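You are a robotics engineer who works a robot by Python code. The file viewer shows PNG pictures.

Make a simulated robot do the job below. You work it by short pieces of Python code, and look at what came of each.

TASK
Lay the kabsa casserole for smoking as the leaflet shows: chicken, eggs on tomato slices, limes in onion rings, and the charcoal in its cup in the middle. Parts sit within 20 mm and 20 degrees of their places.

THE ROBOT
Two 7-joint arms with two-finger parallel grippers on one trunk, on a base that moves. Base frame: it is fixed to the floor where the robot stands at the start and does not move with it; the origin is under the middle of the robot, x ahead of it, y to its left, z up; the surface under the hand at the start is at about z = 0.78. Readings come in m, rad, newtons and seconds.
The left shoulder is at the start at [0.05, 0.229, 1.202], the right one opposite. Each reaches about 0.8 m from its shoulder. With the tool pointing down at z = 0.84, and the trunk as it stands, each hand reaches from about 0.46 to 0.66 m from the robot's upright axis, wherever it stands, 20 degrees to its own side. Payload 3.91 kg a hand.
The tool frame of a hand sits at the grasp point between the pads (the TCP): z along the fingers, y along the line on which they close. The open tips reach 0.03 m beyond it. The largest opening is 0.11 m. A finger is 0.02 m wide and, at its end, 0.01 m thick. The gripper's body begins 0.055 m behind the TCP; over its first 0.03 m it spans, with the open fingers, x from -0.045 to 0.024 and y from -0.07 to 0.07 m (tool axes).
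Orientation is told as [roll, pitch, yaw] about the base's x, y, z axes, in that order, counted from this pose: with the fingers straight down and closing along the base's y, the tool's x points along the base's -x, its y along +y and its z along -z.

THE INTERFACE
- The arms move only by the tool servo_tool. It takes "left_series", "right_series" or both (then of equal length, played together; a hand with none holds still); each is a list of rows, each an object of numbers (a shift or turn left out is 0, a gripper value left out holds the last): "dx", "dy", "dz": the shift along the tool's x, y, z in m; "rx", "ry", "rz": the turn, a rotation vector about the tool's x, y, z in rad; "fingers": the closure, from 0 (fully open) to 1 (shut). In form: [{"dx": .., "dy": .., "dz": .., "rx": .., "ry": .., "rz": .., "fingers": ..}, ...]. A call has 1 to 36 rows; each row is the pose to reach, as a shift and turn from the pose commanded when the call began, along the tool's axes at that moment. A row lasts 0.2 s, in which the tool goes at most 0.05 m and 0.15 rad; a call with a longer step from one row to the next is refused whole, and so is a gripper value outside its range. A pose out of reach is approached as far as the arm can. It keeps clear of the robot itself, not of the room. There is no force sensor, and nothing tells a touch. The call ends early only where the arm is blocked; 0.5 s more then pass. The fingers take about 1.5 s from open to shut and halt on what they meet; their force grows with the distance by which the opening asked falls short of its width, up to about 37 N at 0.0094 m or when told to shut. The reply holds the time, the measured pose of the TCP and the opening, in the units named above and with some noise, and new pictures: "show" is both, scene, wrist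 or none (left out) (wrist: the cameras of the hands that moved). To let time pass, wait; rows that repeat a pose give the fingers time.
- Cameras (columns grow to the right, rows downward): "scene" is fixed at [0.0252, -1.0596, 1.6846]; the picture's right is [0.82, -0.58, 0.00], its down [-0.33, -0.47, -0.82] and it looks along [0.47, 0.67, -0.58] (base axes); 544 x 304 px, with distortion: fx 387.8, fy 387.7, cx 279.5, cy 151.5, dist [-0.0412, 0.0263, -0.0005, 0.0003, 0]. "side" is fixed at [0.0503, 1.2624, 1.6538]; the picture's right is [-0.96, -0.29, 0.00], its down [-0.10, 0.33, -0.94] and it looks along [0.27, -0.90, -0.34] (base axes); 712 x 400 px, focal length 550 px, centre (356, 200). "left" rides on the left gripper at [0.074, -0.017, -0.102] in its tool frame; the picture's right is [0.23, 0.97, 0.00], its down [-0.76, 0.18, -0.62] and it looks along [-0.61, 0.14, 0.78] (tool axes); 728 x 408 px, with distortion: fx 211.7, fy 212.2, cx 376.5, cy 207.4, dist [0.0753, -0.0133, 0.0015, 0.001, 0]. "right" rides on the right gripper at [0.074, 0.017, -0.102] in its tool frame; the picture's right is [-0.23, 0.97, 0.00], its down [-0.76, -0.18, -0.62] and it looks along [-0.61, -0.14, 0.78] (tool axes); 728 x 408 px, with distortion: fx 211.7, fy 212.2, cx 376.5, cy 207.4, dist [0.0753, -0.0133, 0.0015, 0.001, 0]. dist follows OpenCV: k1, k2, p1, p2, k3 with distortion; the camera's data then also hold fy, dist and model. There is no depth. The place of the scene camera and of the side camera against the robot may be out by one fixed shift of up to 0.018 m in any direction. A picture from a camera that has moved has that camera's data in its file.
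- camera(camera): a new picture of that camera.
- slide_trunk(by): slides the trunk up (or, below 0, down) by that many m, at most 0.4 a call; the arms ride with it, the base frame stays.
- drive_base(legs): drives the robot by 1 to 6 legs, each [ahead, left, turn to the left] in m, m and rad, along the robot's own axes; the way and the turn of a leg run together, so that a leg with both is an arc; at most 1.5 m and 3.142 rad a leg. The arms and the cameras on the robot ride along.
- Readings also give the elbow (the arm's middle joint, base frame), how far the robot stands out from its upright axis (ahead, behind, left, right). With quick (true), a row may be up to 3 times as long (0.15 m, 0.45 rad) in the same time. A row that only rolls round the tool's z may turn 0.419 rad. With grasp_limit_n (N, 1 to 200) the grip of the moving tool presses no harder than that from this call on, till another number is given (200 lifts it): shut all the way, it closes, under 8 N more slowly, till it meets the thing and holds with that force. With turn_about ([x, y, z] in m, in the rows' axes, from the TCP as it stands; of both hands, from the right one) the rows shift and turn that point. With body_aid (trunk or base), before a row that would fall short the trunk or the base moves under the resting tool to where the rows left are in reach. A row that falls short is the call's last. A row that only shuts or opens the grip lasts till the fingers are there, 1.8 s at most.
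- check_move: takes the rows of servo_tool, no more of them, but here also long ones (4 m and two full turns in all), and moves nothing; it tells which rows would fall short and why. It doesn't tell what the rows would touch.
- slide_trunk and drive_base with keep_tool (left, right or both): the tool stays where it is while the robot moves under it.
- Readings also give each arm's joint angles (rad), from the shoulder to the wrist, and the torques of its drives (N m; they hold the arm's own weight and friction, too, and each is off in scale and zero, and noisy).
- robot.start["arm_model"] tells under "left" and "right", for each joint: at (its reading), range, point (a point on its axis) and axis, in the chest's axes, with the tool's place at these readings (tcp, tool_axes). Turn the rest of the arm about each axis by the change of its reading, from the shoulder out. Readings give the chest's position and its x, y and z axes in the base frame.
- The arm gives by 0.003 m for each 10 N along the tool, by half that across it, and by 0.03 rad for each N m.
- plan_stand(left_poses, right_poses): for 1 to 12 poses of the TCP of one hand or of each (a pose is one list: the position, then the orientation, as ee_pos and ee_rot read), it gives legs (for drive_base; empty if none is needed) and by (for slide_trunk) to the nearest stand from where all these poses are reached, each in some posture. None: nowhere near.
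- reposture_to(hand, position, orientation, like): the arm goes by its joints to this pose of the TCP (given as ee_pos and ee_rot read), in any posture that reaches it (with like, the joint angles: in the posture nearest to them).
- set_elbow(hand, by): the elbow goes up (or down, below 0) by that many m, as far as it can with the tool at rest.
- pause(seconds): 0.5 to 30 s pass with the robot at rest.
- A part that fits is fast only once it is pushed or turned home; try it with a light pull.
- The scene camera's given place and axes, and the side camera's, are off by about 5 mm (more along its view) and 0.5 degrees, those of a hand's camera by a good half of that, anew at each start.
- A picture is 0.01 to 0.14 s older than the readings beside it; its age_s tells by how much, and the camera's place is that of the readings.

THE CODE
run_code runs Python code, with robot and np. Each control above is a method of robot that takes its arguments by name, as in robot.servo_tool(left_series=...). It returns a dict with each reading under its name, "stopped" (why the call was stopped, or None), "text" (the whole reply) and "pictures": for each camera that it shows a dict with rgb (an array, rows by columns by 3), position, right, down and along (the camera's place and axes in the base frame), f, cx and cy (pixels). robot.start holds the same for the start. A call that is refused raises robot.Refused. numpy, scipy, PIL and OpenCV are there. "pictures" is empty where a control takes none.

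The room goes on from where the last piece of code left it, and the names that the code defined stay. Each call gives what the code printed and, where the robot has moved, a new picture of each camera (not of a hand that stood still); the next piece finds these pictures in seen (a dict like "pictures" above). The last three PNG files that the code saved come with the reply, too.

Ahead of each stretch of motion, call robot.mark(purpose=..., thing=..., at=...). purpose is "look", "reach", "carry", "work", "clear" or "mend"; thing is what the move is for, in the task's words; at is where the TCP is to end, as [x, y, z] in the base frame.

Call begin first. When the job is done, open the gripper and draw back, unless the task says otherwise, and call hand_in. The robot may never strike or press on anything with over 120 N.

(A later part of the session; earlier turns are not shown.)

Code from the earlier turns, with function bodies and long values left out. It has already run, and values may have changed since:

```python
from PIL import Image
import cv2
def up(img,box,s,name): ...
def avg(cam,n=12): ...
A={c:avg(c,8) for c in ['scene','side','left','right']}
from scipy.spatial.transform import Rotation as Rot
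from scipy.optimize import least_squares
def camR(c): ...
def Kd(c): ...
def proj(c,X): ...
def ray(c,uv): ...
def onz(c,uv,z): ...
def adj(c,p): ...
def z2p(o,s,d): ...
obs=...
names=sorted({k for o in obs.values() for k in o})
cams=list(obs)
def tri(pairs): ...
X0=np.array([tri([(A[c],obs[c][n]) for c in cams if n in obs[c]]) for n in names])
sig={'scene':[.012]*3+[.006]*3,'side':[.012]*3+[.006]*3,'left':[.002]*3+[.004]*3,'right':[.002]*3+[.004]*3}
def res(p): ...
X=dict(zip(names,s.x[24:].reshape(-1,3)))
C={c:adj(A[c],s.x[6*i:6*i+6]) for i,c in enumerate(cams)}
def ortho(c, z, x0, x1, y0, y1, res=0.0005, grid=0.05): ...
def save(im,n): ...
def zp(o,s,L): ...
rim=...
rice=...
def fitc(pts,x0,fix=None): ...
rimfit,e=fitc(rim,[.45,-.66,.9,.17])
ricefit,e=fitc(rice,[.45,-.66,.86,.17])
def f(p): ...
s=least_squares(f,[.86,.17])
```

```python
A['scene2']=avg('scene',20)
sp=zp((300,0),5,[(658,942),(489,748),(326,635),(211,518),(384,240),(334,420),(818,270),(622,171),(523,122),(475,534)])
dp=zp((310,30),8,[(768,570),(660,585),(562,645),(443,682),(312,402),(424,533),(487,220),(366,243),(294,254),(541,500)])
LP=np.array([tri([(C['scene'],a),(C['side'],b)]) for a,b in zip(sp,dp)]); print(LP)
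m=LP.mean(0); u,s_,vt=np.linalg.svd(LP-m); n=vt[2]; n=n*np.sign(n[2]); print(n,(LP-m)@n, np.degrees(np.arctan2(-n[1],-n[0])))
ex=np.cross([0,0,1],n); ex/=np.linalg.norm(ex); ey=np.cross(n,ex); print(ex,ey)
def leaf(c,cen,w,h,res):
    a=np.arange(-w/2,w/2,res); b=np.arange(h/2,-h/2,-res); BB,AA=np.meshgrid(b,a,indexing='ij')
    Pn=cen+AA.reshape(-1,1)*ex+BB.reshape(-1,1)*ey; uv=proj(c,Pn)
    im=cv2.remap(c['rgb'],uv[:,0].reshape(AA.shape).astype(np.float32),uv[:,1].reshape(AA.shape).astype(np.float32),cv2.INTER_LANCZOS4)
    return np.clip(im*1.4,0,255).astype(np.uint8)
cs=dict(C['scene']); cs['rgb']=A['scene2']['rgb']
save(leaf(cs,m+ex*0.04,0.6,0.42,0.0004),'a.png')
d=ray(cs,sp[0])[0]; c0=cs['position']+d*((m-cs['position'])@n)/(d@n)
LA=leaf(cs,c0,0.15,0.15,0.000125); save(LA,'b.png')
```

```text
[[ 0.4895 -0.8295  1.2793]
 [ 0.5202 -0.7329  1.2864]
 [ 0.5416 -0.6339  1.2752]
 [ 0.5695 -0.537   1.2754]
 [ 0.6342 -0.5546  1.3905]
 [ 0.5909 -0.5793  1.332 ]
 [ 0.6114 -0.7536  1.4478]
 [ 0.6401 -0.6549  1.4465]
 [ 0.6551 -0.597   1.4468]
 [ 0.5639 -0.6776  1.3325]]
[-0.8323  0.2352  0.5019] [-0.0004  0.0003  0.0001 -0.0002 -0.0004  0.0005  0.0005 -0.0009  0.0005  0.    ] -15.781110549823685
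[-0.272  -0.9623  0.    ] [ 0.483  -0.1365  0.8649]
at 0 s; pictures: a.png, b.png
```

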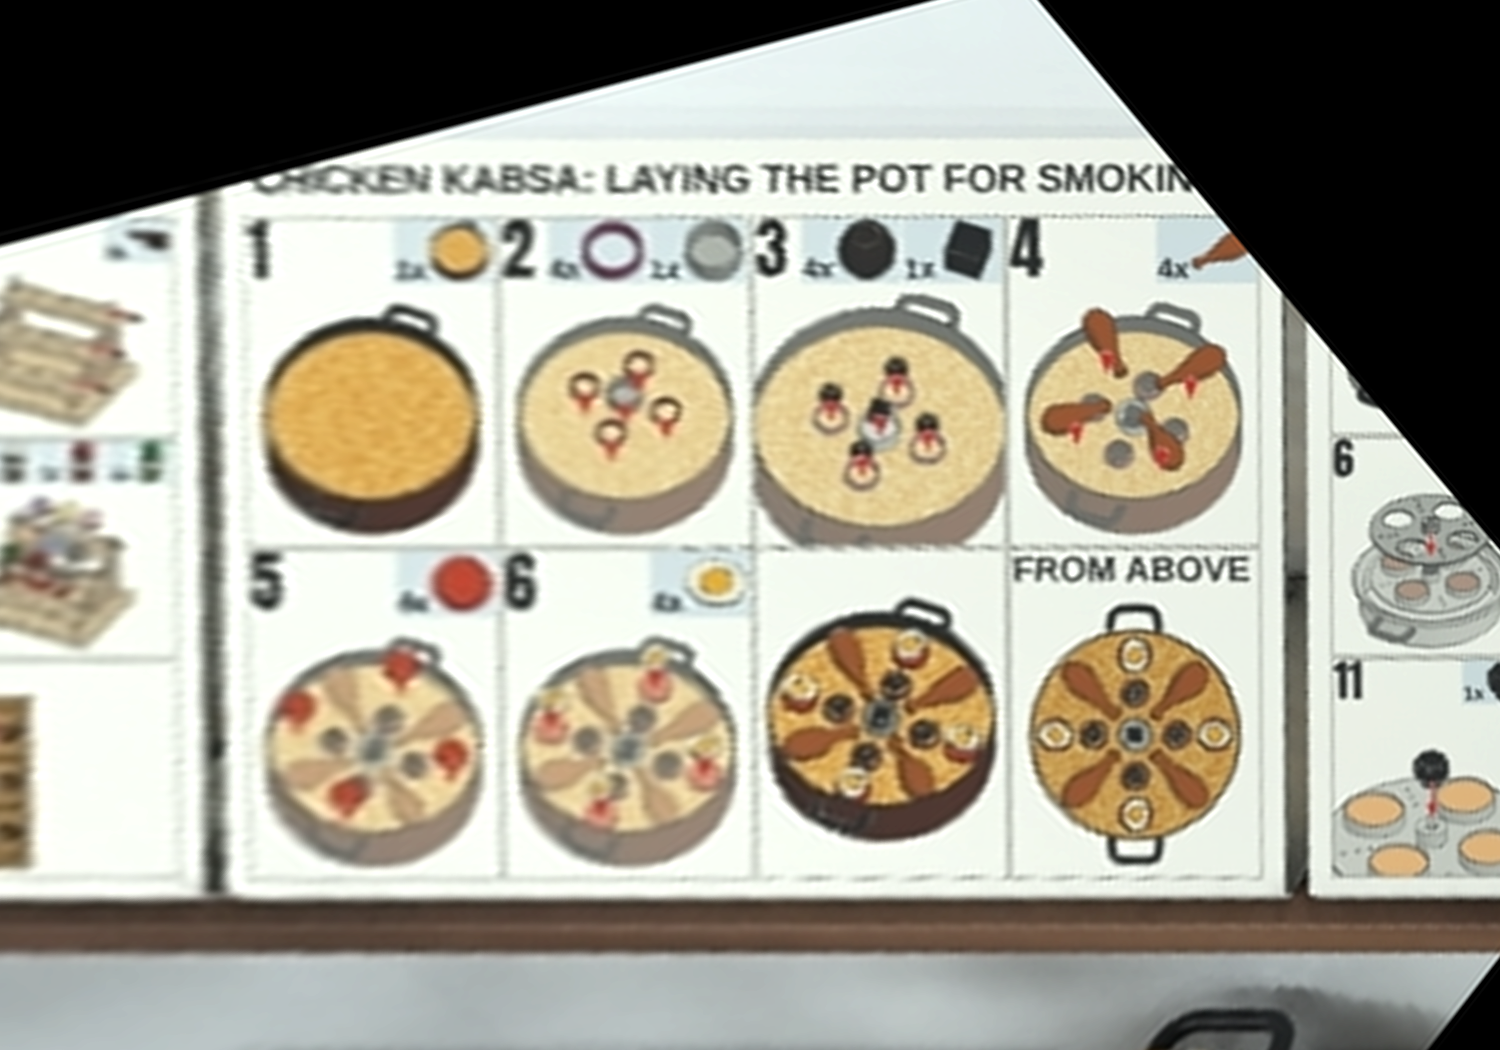

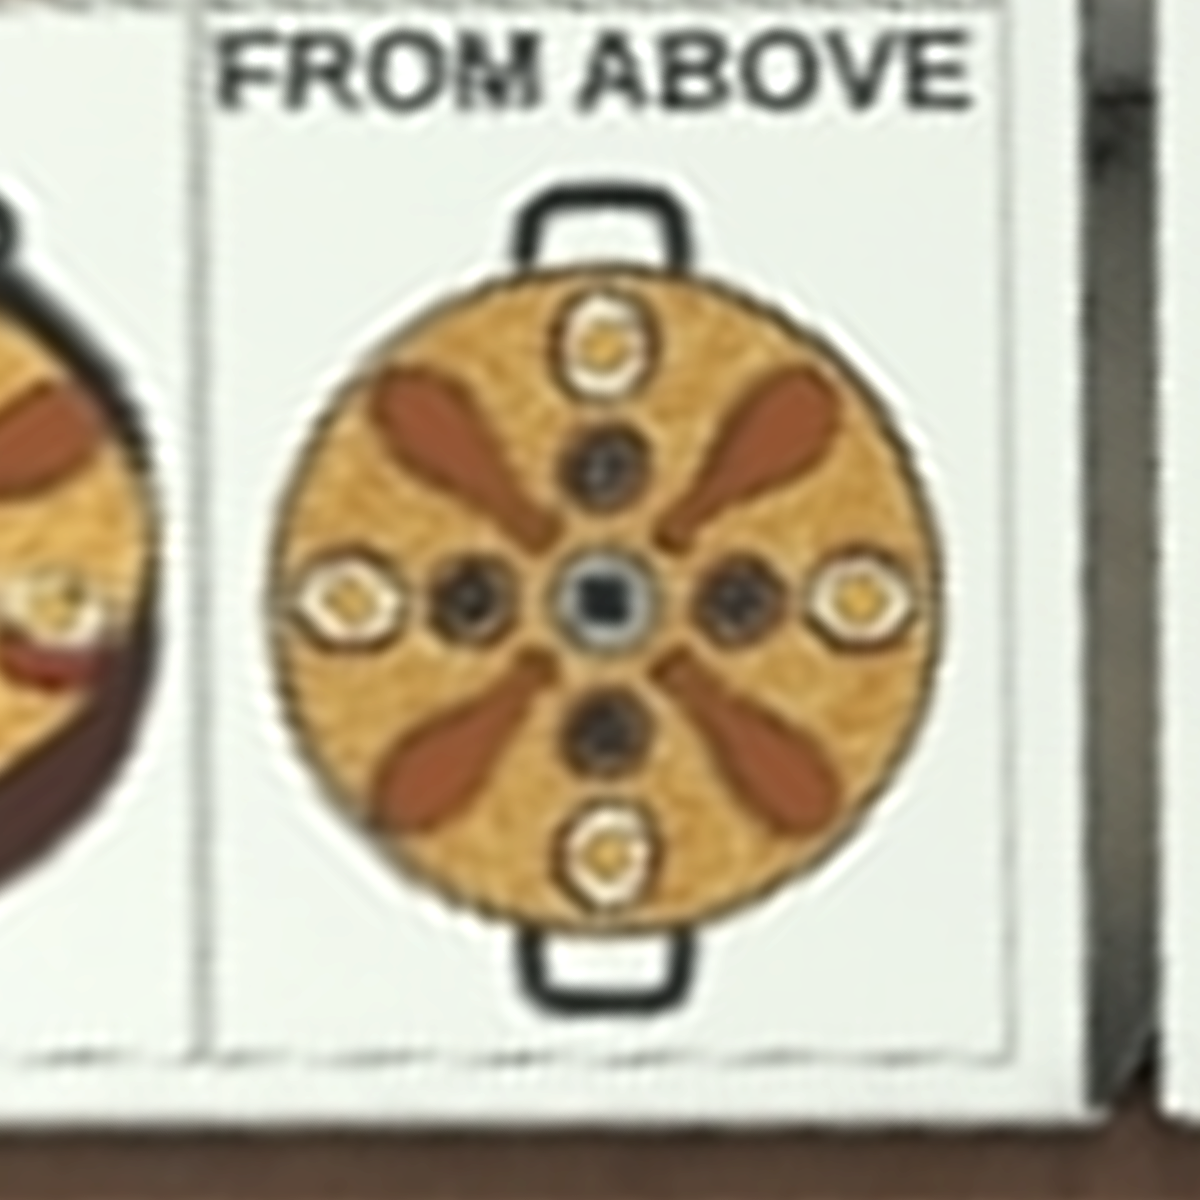

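```python
def upb(img,box,s,name,g=0.7):
    im=(255*(img/255.)**g).astype(np.uint8); up(im,box,s,name)
upb(A['side']['rgb'],(200,20,620,400),3.2,'a.png')
upb(A['scene']['rgb'],(0,0,330,304),4,'b.png')
upb(A['side']['rgb'],(200,90,480,270),5,'c.png')
```

```text
at 0 s; pictures: a.png, b.png, c.png
```

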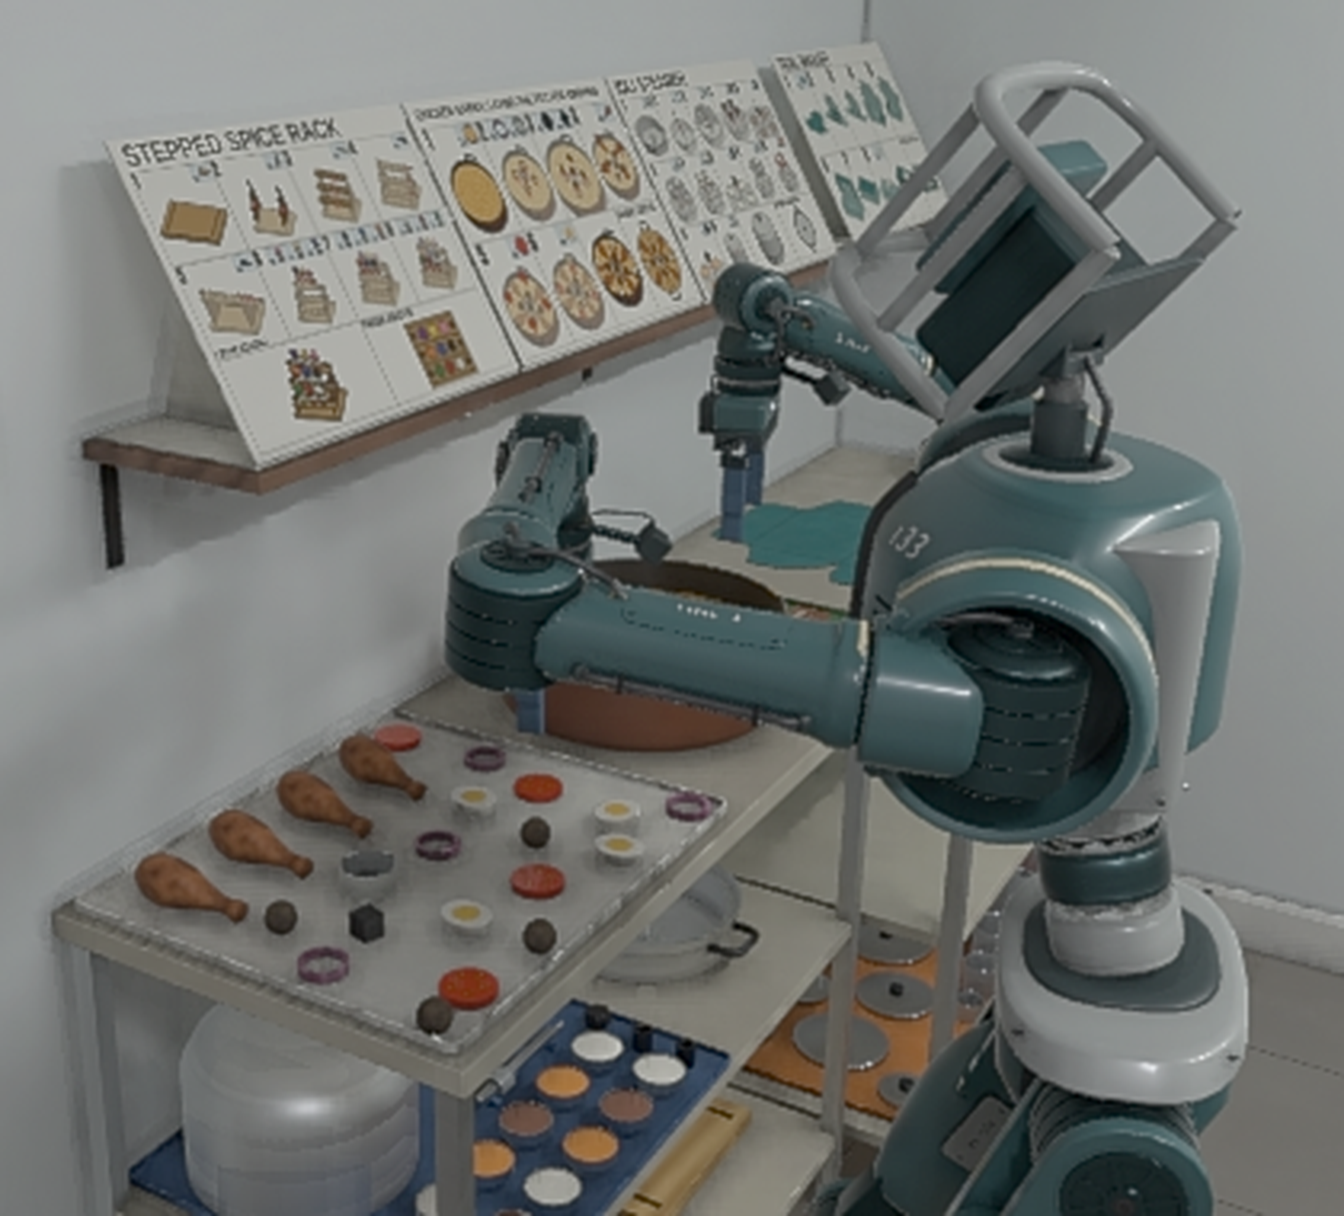

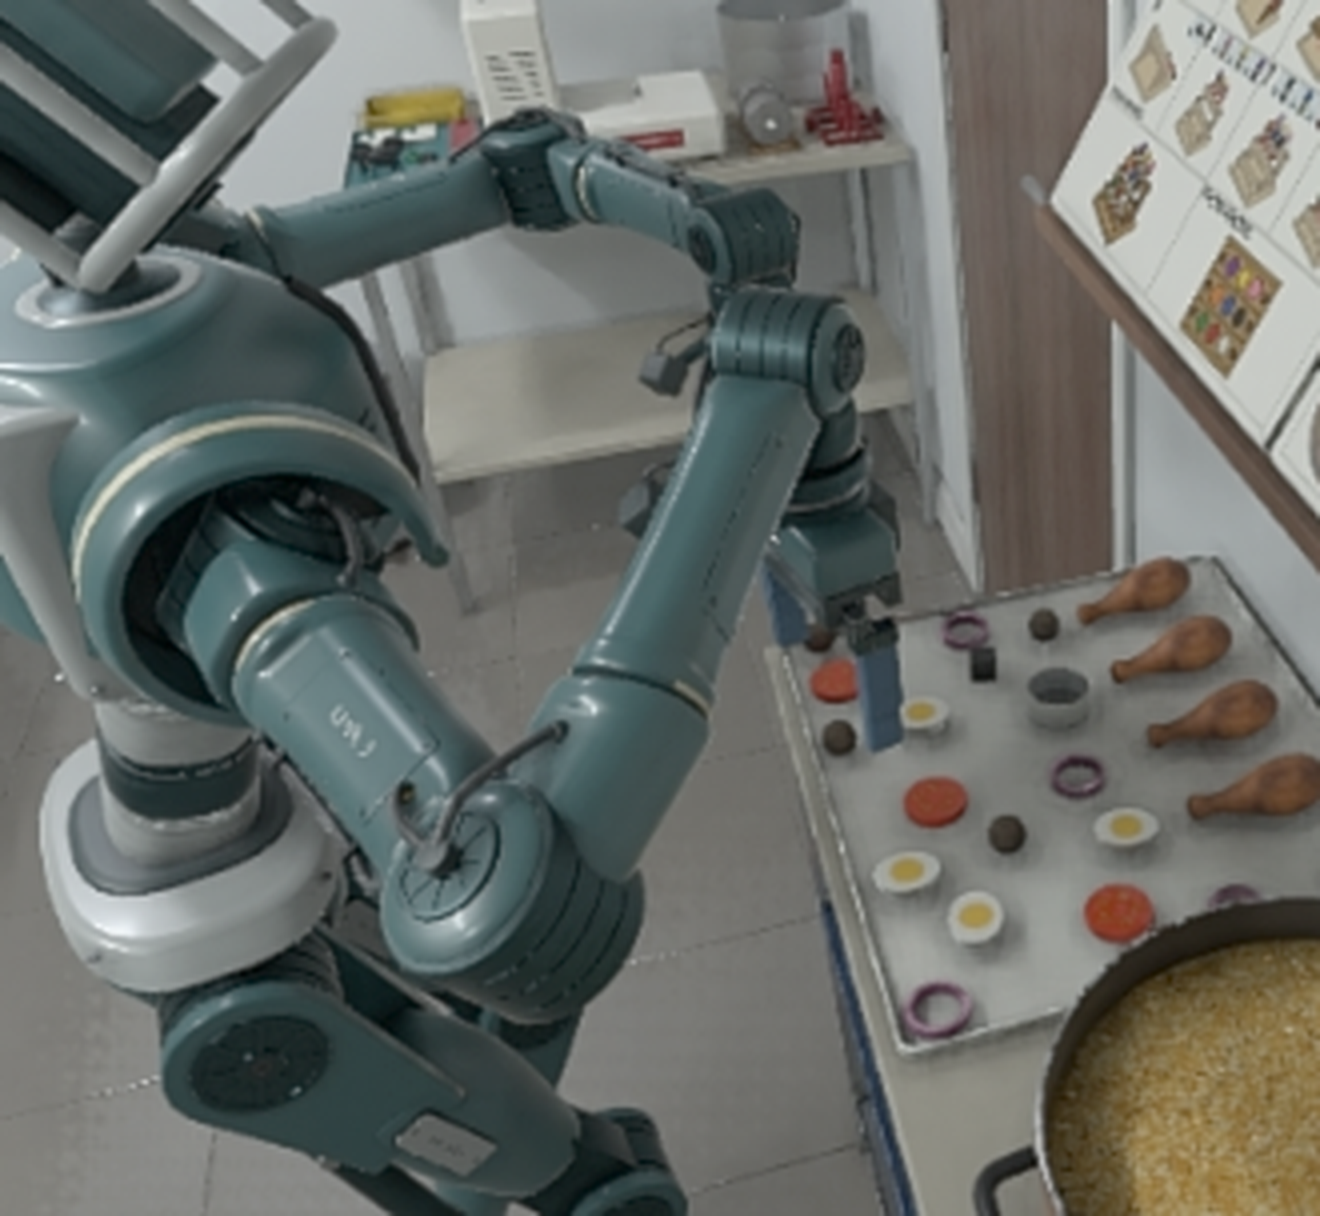

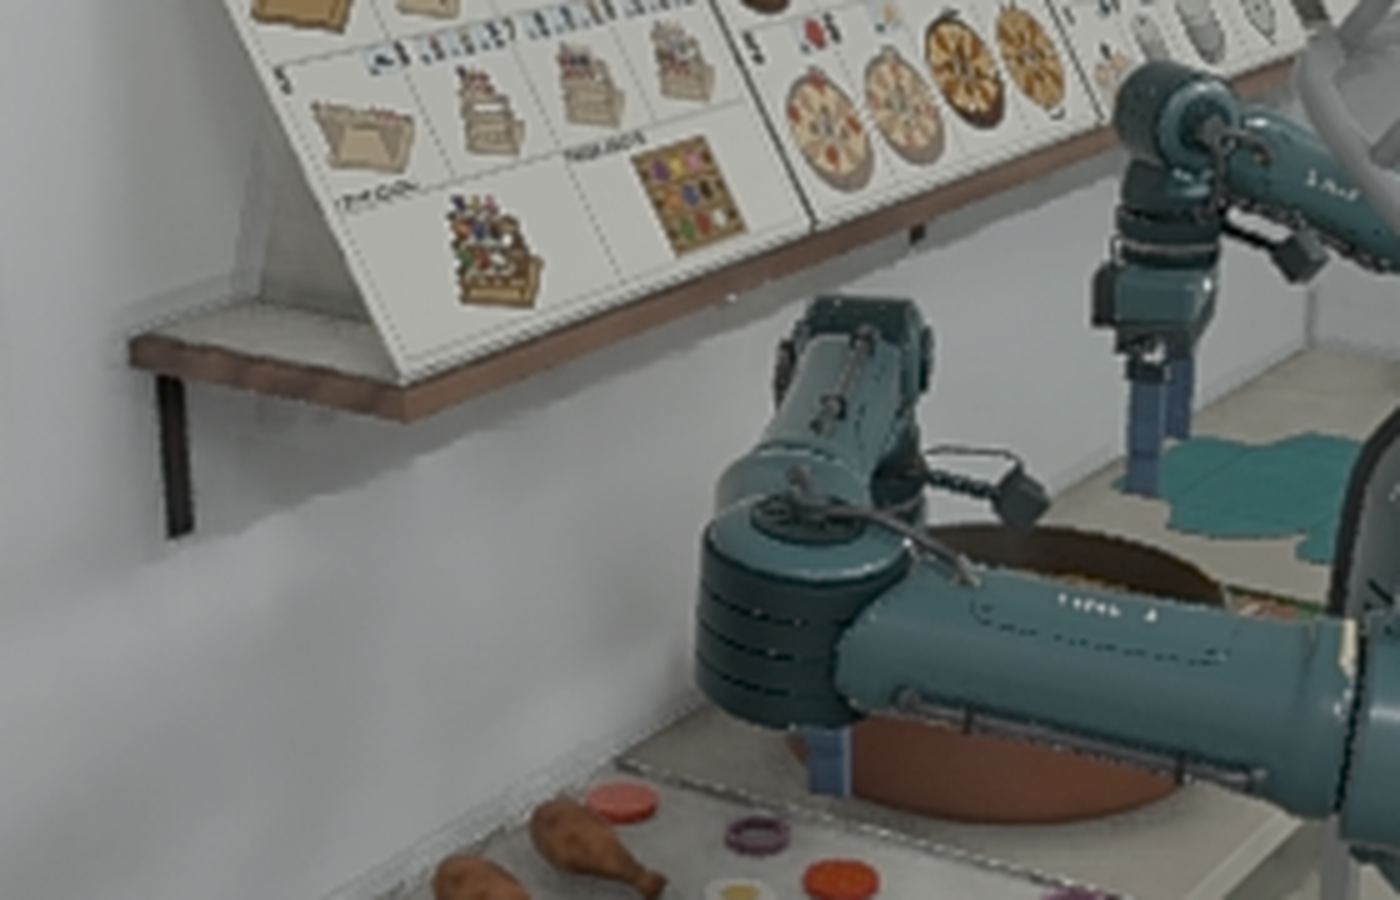

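```python
TH=np.radians(-15.8); U=np.array([np.cos(TH),np.sin(TH),0]); V=np.array([-np.sin(TH),np.cos(TH),0]); Z=np.array([0,0,1.])
def tuv(p): p=np.array(p); return np.stack([p@U,p@V,p@Z],-1)
def fuv(u,v,z): return u*U+v*V+z*Z
sd=lambda x,y:zp((200,90),5,(x,y)); sc=lambda x,y:zp((0,0),4,(x,y)); sa=lambda x,y:zp((200,20),3.2,(x,y))
print('shelf front top corner',tuv(tri([(C['side'],sd(405,391)),(C['scene'],sc(1040,205))])))
print('shelf front low corner',tuv(tri([(C['side'],sd(406,420)),(C['scene'],sc(1036,228))])))
p=tuv(tri([(C['side'],sd(405,391)),(C['scene'],sc(1040,205))]))
def onu(c,uv,u):
    D=ray(c,uv); t=(u-c['position']@U)/(D@U); return c['position']+D*t[:,None]
def onv(c,uv,v):
    D=ray(c,uv); t=(v-c['position']@V)/(D@V); return c['position']+D*t[:,None]
print('end face',tuv(onv(C['side'],[sd(406,420),sd(130,340),sd(131,364),sd(180,535),sd(170,378)],p[1])))
print('bracket2',tuv(onu(C['side'],[sd(917,238)],0.85)))
print('table corners',tuv(onz(C['side'],[sa(462,1082),sa(54,908)],0.78)), tuv(onz(C['right'],[(131,64),(653,88),(365,80)],0.78)))
print('knee',tri([(C['side'],sa(850,1216)),(C['scene'],sc(630,1215))]))
print('right wrist px',(proj(C['side'],[[.3062,-.3801,1.3278],[.3062,-.3801,1.3678],[.3062,-.3801,1.1371],[.3062,-.3801,1.1071]])+.5-[200,90])*5)
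print('left wrist px',(proj(C['side'],[[.4128,-.0565,1.258],[.4128,-.0565,1.298],[.4125,-.0019,1.0372]])+.5-[200,90])*5)
for k,v in X.items(): print(k,tuv(v))
print('pot',tuv(rimfit[:3]))
AM=robot.start['arm_model']
def fk(side,q,full=False):
    m=AM[side]; R=np.eye(3); t=np.zeros(3); pts=[]; axs=[]
    for i in range(7):
        a=np.array(m['axis'][i],float); a/=np.linalg.norm(a); p=np.array(m['point'][i],float)
        pts.append(R@p+t); axs.append(R@a)
        Ri=Rot.from_rotvec(a*(q[i]-m['at'][i])).as_matrix()
        t=R@(p-Ri@p)+t; R=R@Ri
    P=R@np.array(m['tcp'])+t; Rt=R@np.array(m['tool_axes'],float).T
    return (P,Rt,np.array(pts),np.array(axs)) if full else (P,Rt)
print(fk('right',np.zeros(7),True))
```

```text
shelf front top corner [0.6572 0.1353 1.218 ]
shelf front low corner [0.6547 0.1367 1.2004]
end face [[0.6577 0.1353 1.2016]
 [0.8647 0.1353 1.2159]
 [0.8656 0.1353 1.2013]
 [0.8369 0.1353 1.1007]
 [0.8347 0.1353 1.1976]]
bracket2 [[ 0.85   -0.7601  1.0974]]
table corners [[0.3806 0.2457 0.78  ]
 [0.8583 0.2292 0.78  ]] [[ 0.3926 -0.7032  0.78  ]
 [ 0.3909  0.2178  0.78  ]
 [ 0.3887 -0.3041  0.78  ]]
knee [ 0.1334 -0.1804  0.4673]
right wrist px [[1176.9544  114.8711]
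 [1180.1715   48.369 ]
 [1162.3192  417.3958]
 [1160.1172  462.9142]]
left wrist px [[864.61   353.5578]
 [865.3319 278.0994]
 [834.0856 785.8628]]
B1 [ 0.6973 -0.1404  0.7906]
B2 [ 0.6973 -0.0431  0.7915]
B3 [0.6962 0.0557 0.7914]
B4 [0.6962 0.1529 0.7906]
CH [0.5782 0.1075 0.7931]
CUP [0.6288 0.036  0.8048]
E1 [ 0.489  -0.2037  0.7983]
E2 [ 0.4501 -0.1386  0.7984]
E3 [ 0.6301 -0.1487  0.7986]
E4 [0.506  0.0515 0.7989]
L1 [ 0.5364 -0.1213  0.7951]
L2 [0.4306 0.0444 0.7949]
L3 [0.6499 0.1452 0.7949]
L4 [0.4405 0.1985 0.7948]
O1 [ 0.441  -0.2709  0.7858]
O2 [ 0.616  -0.062   0.7844]
O3 [ 0.6843 -0.2545  0.785 ]
O4 [0.5776 0.1745 0.7844]
T1 [ 0.5953 -0.2249  0.7882]
T2 [ 0.4914 -0.0535  0.7895]
T3 [ 0.7978 -0.246   0.7884]
T4 [0.4469 0.1361 0.788 ]
pot [ 0.6286 -0.5131  0.8953]
(array([ 0.0501, -0.229 , -0.8   ]), array([[-1.    , -0.0001, -0.    ],
       [-0.0001,  1.    ,  0.0002],
       [ 0.    ,  0.0002, -1.    ]]), array([[ 0.05  , -0.1646,  0.    ],
       [ 0.05  , -0.229 ,  0.    ],
       [ 0.05  , -0.229 , -0.093 ],
       [ 0.07  , -0.229 , -0.31  ],
       [ 0.05  , -0.229 , -0.4059],
       [ 0.0501, -0.2289, -0.61  ],
       [ 0.0501, -0.2289, -0.665 ]]), array([[ 0.    , -1.    ,  0.    ],
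       [-1.    ,  0.    , -0.    ],
       [ 0.0001,  0.    , -1.    ],
       [ 0.    , -1.    , -0.0001],
       [-0.    ,  0.0002, -1.    ],
       [ 0.0001, -1.    , -0.0001],
       [-0.    ,  0.0002, -1.    ]]))
at 0 s; pictures: none, as the robot has not moved
```

```python
for z in (0.02,0.12,0.25):
    a=np.radians(np.arange(-30,121,30)); print(z,proj(C['scene'],np.c_[.295*np.cos(a),.295*np.sin(a),np.full(len(a),z)]).round().tolist())
def ony(c,uv,y):
    D=ray(c,uv); t=(y-c['position'][1])/D[:,1]; return c['position']+D*t[:,None]
print('hip',ony(C['scene'],[sc(258,1066)],-0.09),ony(C['side'],[sa(1112,1195)],0.09),'knee',ony(C['scene'],[sc(630,1222),sc(685,1200)],-0.08))
im=A['scene2']['rgb']; upb(im,(60,220,220,304),8,'a.png',0.6)
def pose(u,v,z,yaw=0): return list(fuv(u,v,z))+[0,0,float(TH+np.radians(yaw))]
for nm,ps in dict(all=[pose(.775,.153,.82),pose(.713,-.598,.9,-45),pose(.44,.198,.82,30),pose(.536,-.121,.82)],
   b=[pose(.76,-.513,.89),pose(.629,-.644,.89,-90),pose(.45,-.139,.812),pose(.798,-.246,.812),pose(.447,.136,.812)]).items():
    r=robot.plan_stand(right_poses=ps); print(nm,r['text'])
r=robot.check_move(right_series=[dict(dx=-0.04,dz=0.32)]); print(r)
```

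```text
0.02 [[201.0, 342.0], [195.0, 312.0], [175.0, 294.0], [145.0, 289.0], [113.0, 298.0], [83.0, 321.0]]
0.12 [[198.0, 330.0], [192.0, 300.0], [171.0, 281.0], [141.0, 277.0], [108.0, 286.0], [77.0, 308.0]]
0.25 [[194.0, 312.0], [188.0, 282.0], [166.0, 264.0], [135.0, 259.0], [100.0, 268.0], [67.0, 291.0]]
hip [[-0.0776 -0.09    0.7274]] [[-0.0688  0.09    0.7537]] knee [[ 0.1386 -0.08    0.3201]
 [ 0.1936 -0.08    0.3092]]
all legs: None
by: None
b legs: [[0.0, -0.3, 0.0], [0.0, 0.0, 1.047]]
by: -0.1
{'stopped': None, 'text': 'every row is in reach', 'every row is in reach': '', 'pictures': {}}
at 0 s; pictures: scene, side, a.png
```

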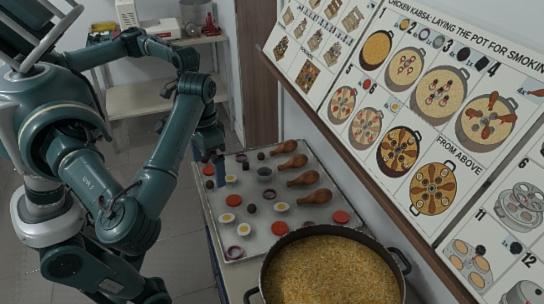

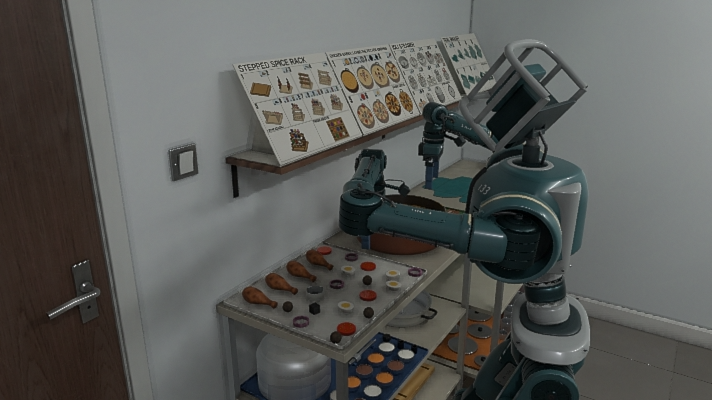

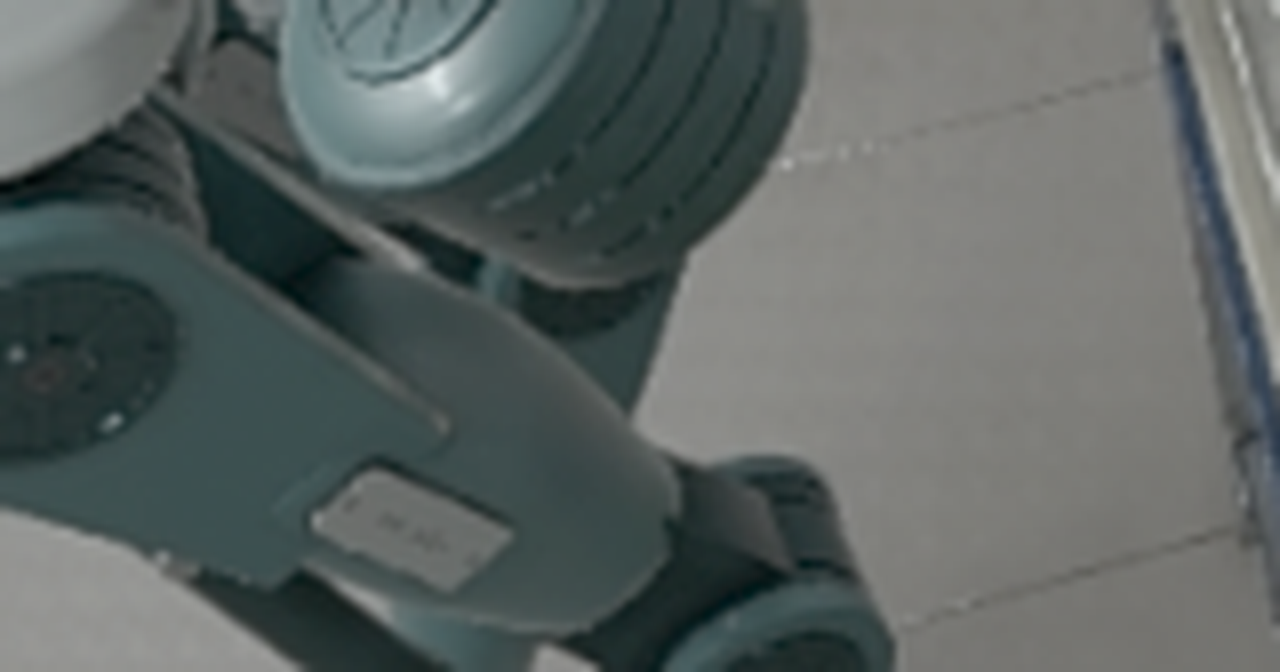

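```python
s8=lambda x,y:zp((60,220),8,(x,y))
for z in (0.05,0.1,0.15,0.2,0.25):
    print(z,onz(C['scene'],[s8(688,255),s8(632,420),s8(590,300),s8(485,270)],z)[:,:2].round(3).tolist())
# lower shelves' front edges
print('side',tuv(onu(C['side'],[sa(848,925),sa(835,1140),sa(850,800),sa(828,1180),sa(700,1216)],0.395)))
print('scene',tuv(onu(C['scene'],[s8(1165,45),s8(1240,440),s8(1245,530),s8(1280,640)],0.389)))
upb(A['side']['rgb'],(420,280,620,400),7,'a.png',0.55)
upb(A['right']['rgb'],(100,0,560,110),3,'b.png',0.6)
```

```text
0.05 [[0.227, 0.458], [0.152, 0.349], [0.161, 0.459], [0.111, 0.524]]
0.1 [[0.221, 0.412], [0.148, 0.306], [0.157, 0.412], [0.109, 0.475]]
0.15 [[0.215, 0.365], [0.144, 0.262], [0.153, 0.365], [0.106, 0.426]]
0.2 [[0.209, 0.318], [0.14, 0.219], [0.149, 0.318], [0.104, 0.377]]
0.25 [[0.203, 0.271], [0.137, 0.175], [0.145, 0.271], [0.101, 0.328]]
side [[ 0.395  -0.6594  0.4586]
 [ 0.395  -0.6726  0.1186]
 [ 0.395  -0.6328  0.6487]
 [ 0.395  -0.6572  0.0633]
 [ 0.395  -0.2516  0.29  ]]
scene [[ 0.389  -0.0189  0.6646]
 [ 0.389  -0.0798  0.4598]
 [ 0.389  -0.0132  0.301 ]
 [ 0.389  -0.124   0.3622]]
at 0 s; pictures: a.png, b.png
```

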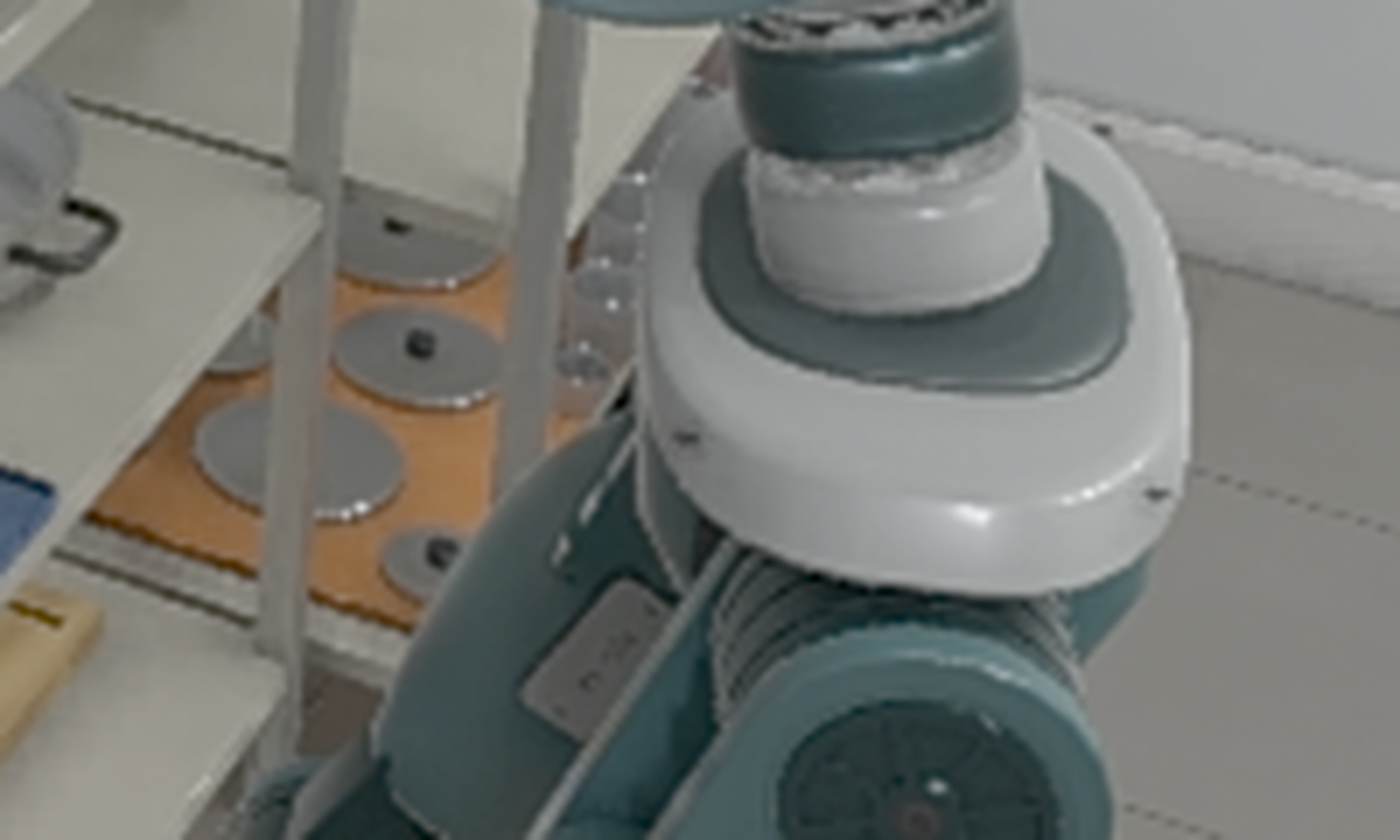

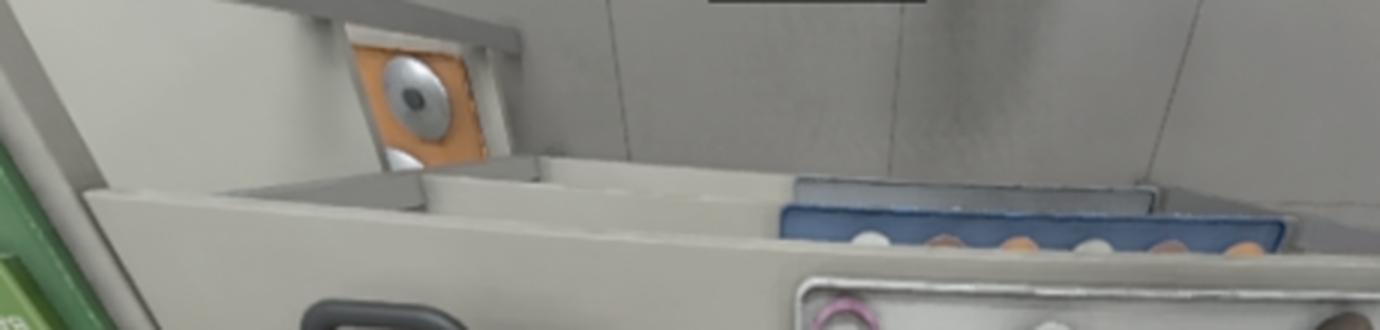

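```python
def orthoT(c,z,u0,u1,v0,v1,res=0.0005,grid=0.05,gain=1.3):
    us=np.arange(u1,u0,-res); vs=np.arange(v1,v0,-res)
    UU,VV=np.meshgrid(us,vs,indexing='ij'); Pn=UU.reshape(-1,1)*U+VV.reshape(-1,1)*V+z*Z
    uv=proj(c,Pn); Y=(Pn-c['position'])@camR(c).T; bad=(Y[:,2]<0.01)|(np.hypot(Y[:,0],Y[:,1])>2.1*Y[:,2]); uv[bad]=-10
    im=cv2.remap(c['rgb'],uv[:,0].reshape(UU.shape).astype(np.float32),uv[:,1].reshape(UU.shape).astype(np.float32),cv2.INTER_CUBIC)
    im=np.clip(im.astype(float)*gain,0,255).astype(np.uint8)
    if grid:
        ov=im.copy(); tx=[]
        for x in np.arange(np.ceil(u0/grid)*grid,u1,grid):
            r=int(round((u1-x)/res)); cv2.line(ov,(0,r),(im.shape[1],r),(0,255,255),1); tx.append(('%.2f'%x,(2,r-2)))
        for y in np.arange(np.ceil(v0/grid)*grid,v1,grid):
            r=int(round((v1-y)/res)); cv2.line(ov,(r,0),(r,im.shape[0]),(0,255,255),1); tx.append(('%.2f'%y,(r+2,12)))
        im=cv2.addWeighted(im,0.75,ov,0.25,0)
        for t,p in tx: cv2.putText(im,t,p,0,0.42,(255,255,0),1)
    return im
save(orthoT(C['right'],0.786,0.38,0.56,-0.33,-0.09,0.0002,0.02),'a.png')
save(orthoT(C['left'],0.79,0.38,0.86,-0.32,0.25,0.00045),'b.png')
save(orthoT(C['side'],0.80,0.38,0.88,-0.32,0.25,0.00045),'c.png')
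```

```text
at 0 s; pictures: a.png, b.png, c.png
```

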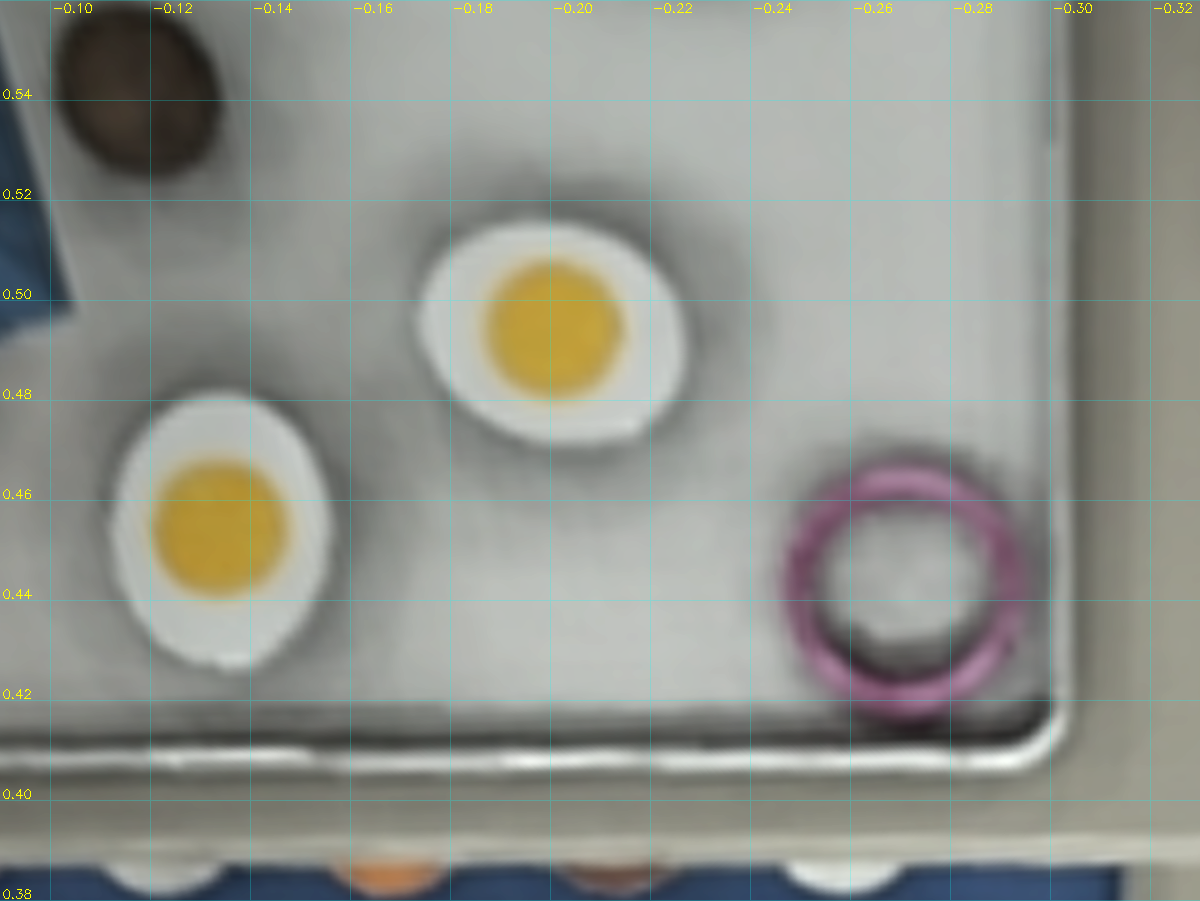

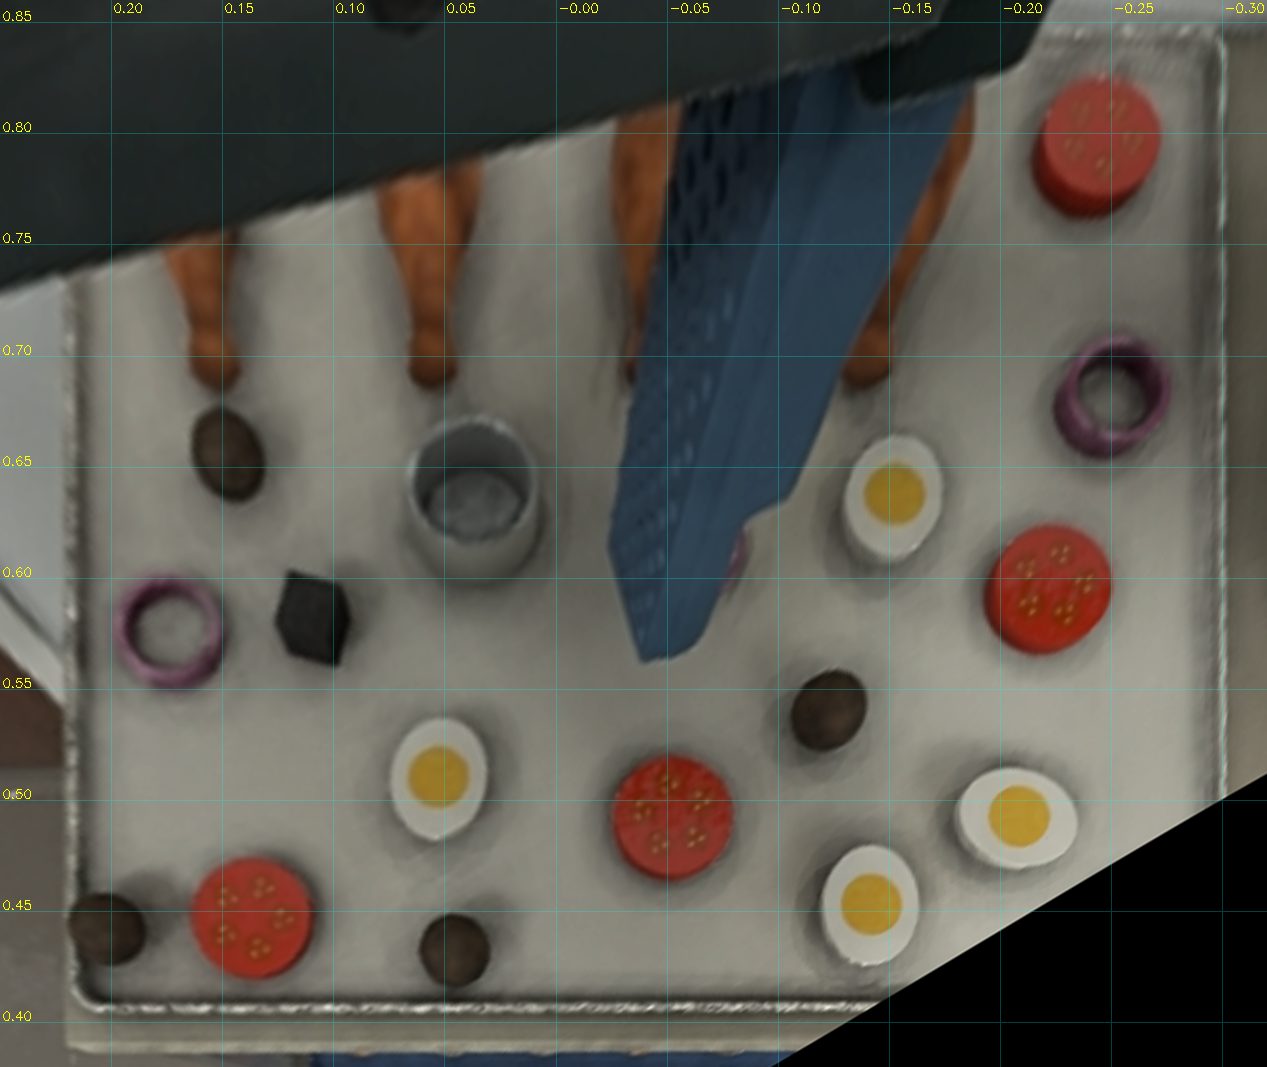

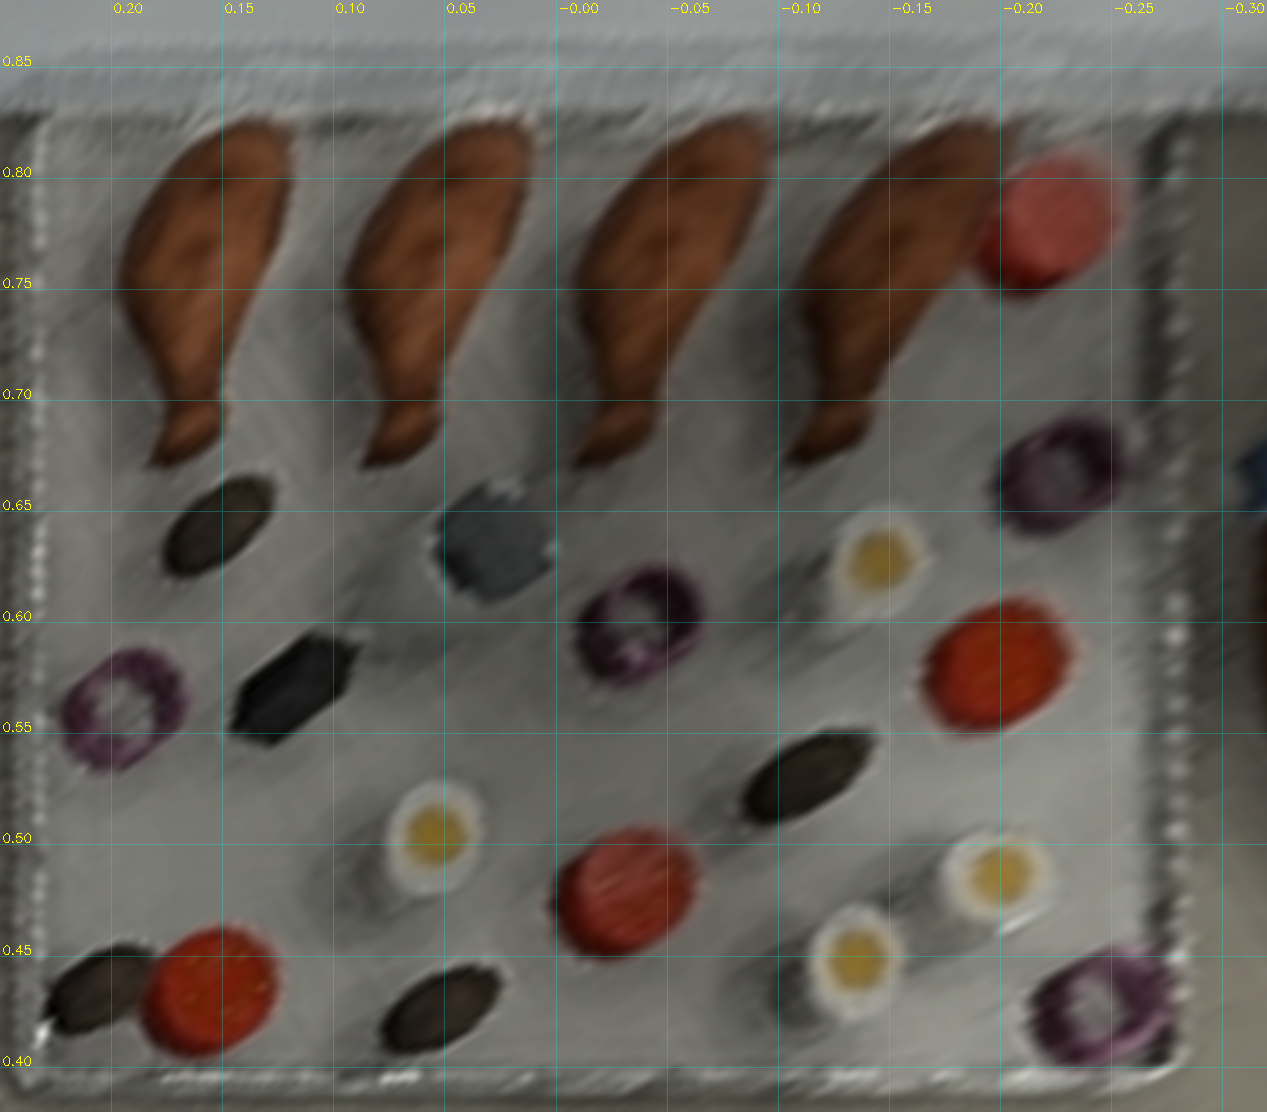

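```python
R0=np.diag([-1.,1,-1])
def Rof(yaw,tilt=0): return Rot.from_euler('z',TH+np.radians(yaw)).as_matrix()@Rot.from_euler('y',np.radians(tilt)).as_matrix()@R0
def Rmeas(rpy): return Rot.from_euler('xyz',rpy).as_matrix()@R0
def fop(w): return float(np.clip(1-w/0.11,0,1))
# state of the right hand as commanded: u,v,z,yaw,tilt,opening (table frame)
CUR=np.r_[tuv([0.3063,-0.3803,1.1375]),15.8,0,0.11]
CP=fuv(*CUR[:3]); CR=R0.copy()
def dense(wps,rad):
    W=[np.array(w,float) for w in wps]; out=[W[0]]
    def line(a,b):
        for t in np.linspace(0,1,60)[1:]: out.append(a+(b-a)*t)
    for i in range(1,len(W)-1):
        r=rad[i-1] if np.ndim(rad) else rad
        la=np.linalg.norm(W[i][:3]-W[i-1][:3]); lb=np.linalg.norm(W[i+1][:3]-W[i][:3])
        fa=min(r/max(la,1e-6),1.0 if i==1 else .5); fb=min(r/max(lb,1e-6),1.0 if i==len(W)-2 else .5)
        a=W[i]+(W[i-1]-W[i])*fa; b=W[i]+(W[i+1]-W[i])*fb
        line(out[-1],a)
        for t in np.linspace(0,1,40)[1:]: out.append((1-t)**2*a+2*t*(1-t)*W[i]+t*t*b)
    line(out[-1],W[-1]); return np.array(out)
def timed(D,vmax=0.235,wmax=0.70,acc=0.7,dec=0.35):
    dp=np.linalg.norm(np.diff(D[:,:3],axis=0),axis=1); da=np.radians(np.linalg.norm(np.diff(D[:,3:5],axis=0),axis=1))
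    ds=np.maximum(dp,da*vmax/wmax); keep=np.r_[True,ds>1e-9]; D=D[keep]; s=np.r_[0,np.cumsum(ds[ds>1e-9])]
    if len(s)<2: return D[-1:]
    ss=np.linspace(0,s[-1],600); mid=(ss[1:]+ss[:-1])/2
    v=np.minimum(vmax,np.minimum(np.sqrt(2*acc*mid),np.sqrt(2*dec*(s[-1]-mid))))
    t=np.r_[0,np.cumsum(np.diff(ss)/v)]; n=max(1,int(np.ceil(t[-1]/0.2)))
    sq=np.interp(np.linspace(0,t[-1],n+1)[1:],t,ss)
    return np.stack([np.interp(sq,s,D[:,k]) for k in range(D.shape[1])],1)
def plan(wps,rad=0.05,start=None,**k): return timed(dense([CUR if start is None else start]+list(wps),rad),**k)
def rows_of(S,grip=True,cp=None,cr=None):
    cp=CP if cp is None else cp; cr=CR if cr is None else cr
    rows=[]
    for s in S:
        d=cr.T@(fuv(*s[:3])-cp); r=Rot.from_matrix(cr.T@Rof(s[3],s[4])).as_rotvec()
        row=dict(dx=d[0],dy=d[1],dz=d[2],rx=r[0],ry=r[1],rz=r[2]); 
        if grip: row['fingers']=fop(s[5])
        rows.append({k:float(v) for k,v in row.items()})
    return rows
LOG=[]; LAST=robot.start
def report(r):
    p=tuv(r['right_ee_pos']); e=Rot.from_matrix(Rmeas(r['right_ee_rot'])@Rof(CUR[3],CUR[4]).T).as_rotvec()
    print('t=%.1f'%r['clock'],'stop',r['stopped'],'tcp',p,'err mm',((p-CUR[:3])*1000).round(1),'rot err',e.round(3),'w',r['right_width'],'\n   q',r['right_joint angles'],'elbow',tuv(r['right_elbow']),'chest z',r['chest position'][2])
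def run(S,grip=True,**kw):
    global CUR,CP,CR,LAST
    S=np.array(S); assert len(S)<=36,len(S)
    r=robot.servo_tool(right_series=rows_of(S,grip),**kw)
    CUR=S[-1].copy(); CP=fuv(*CUR[:3]); CR=Rof(CUR[3],CUR[4]); LAST=r; LOG.append(r); report(r)
    if r['stopped']: print(r['text']); raise RuntimeError('stopped')
    return r
def chk(S): 
    return robot.check_move(right_series=rows_of(S,False))['text']
def mark(p,t,s): robot.mark(purpose=p,thing=t,at=[float(x) for x in fuv(*s[:3])])
S=plan([[0.41,-0.278,0.97,-90,0,0.026]]); print(len(S),chk(S))
print(chk([S[-1],[0.4605,-0.271,0.86,-90,0,0],[0.4605,-0.271,0.812,-90,0,0],[0.4605,-0.271,0.95,-90,0,0],[0.58,-0.513,0.95,-90,0,0],[0.58,-0.513,0.889,-90,0,0]]))
```

```text
16 every row is in reach
every row is in reach
at 0 s; pictures: scene, side
```

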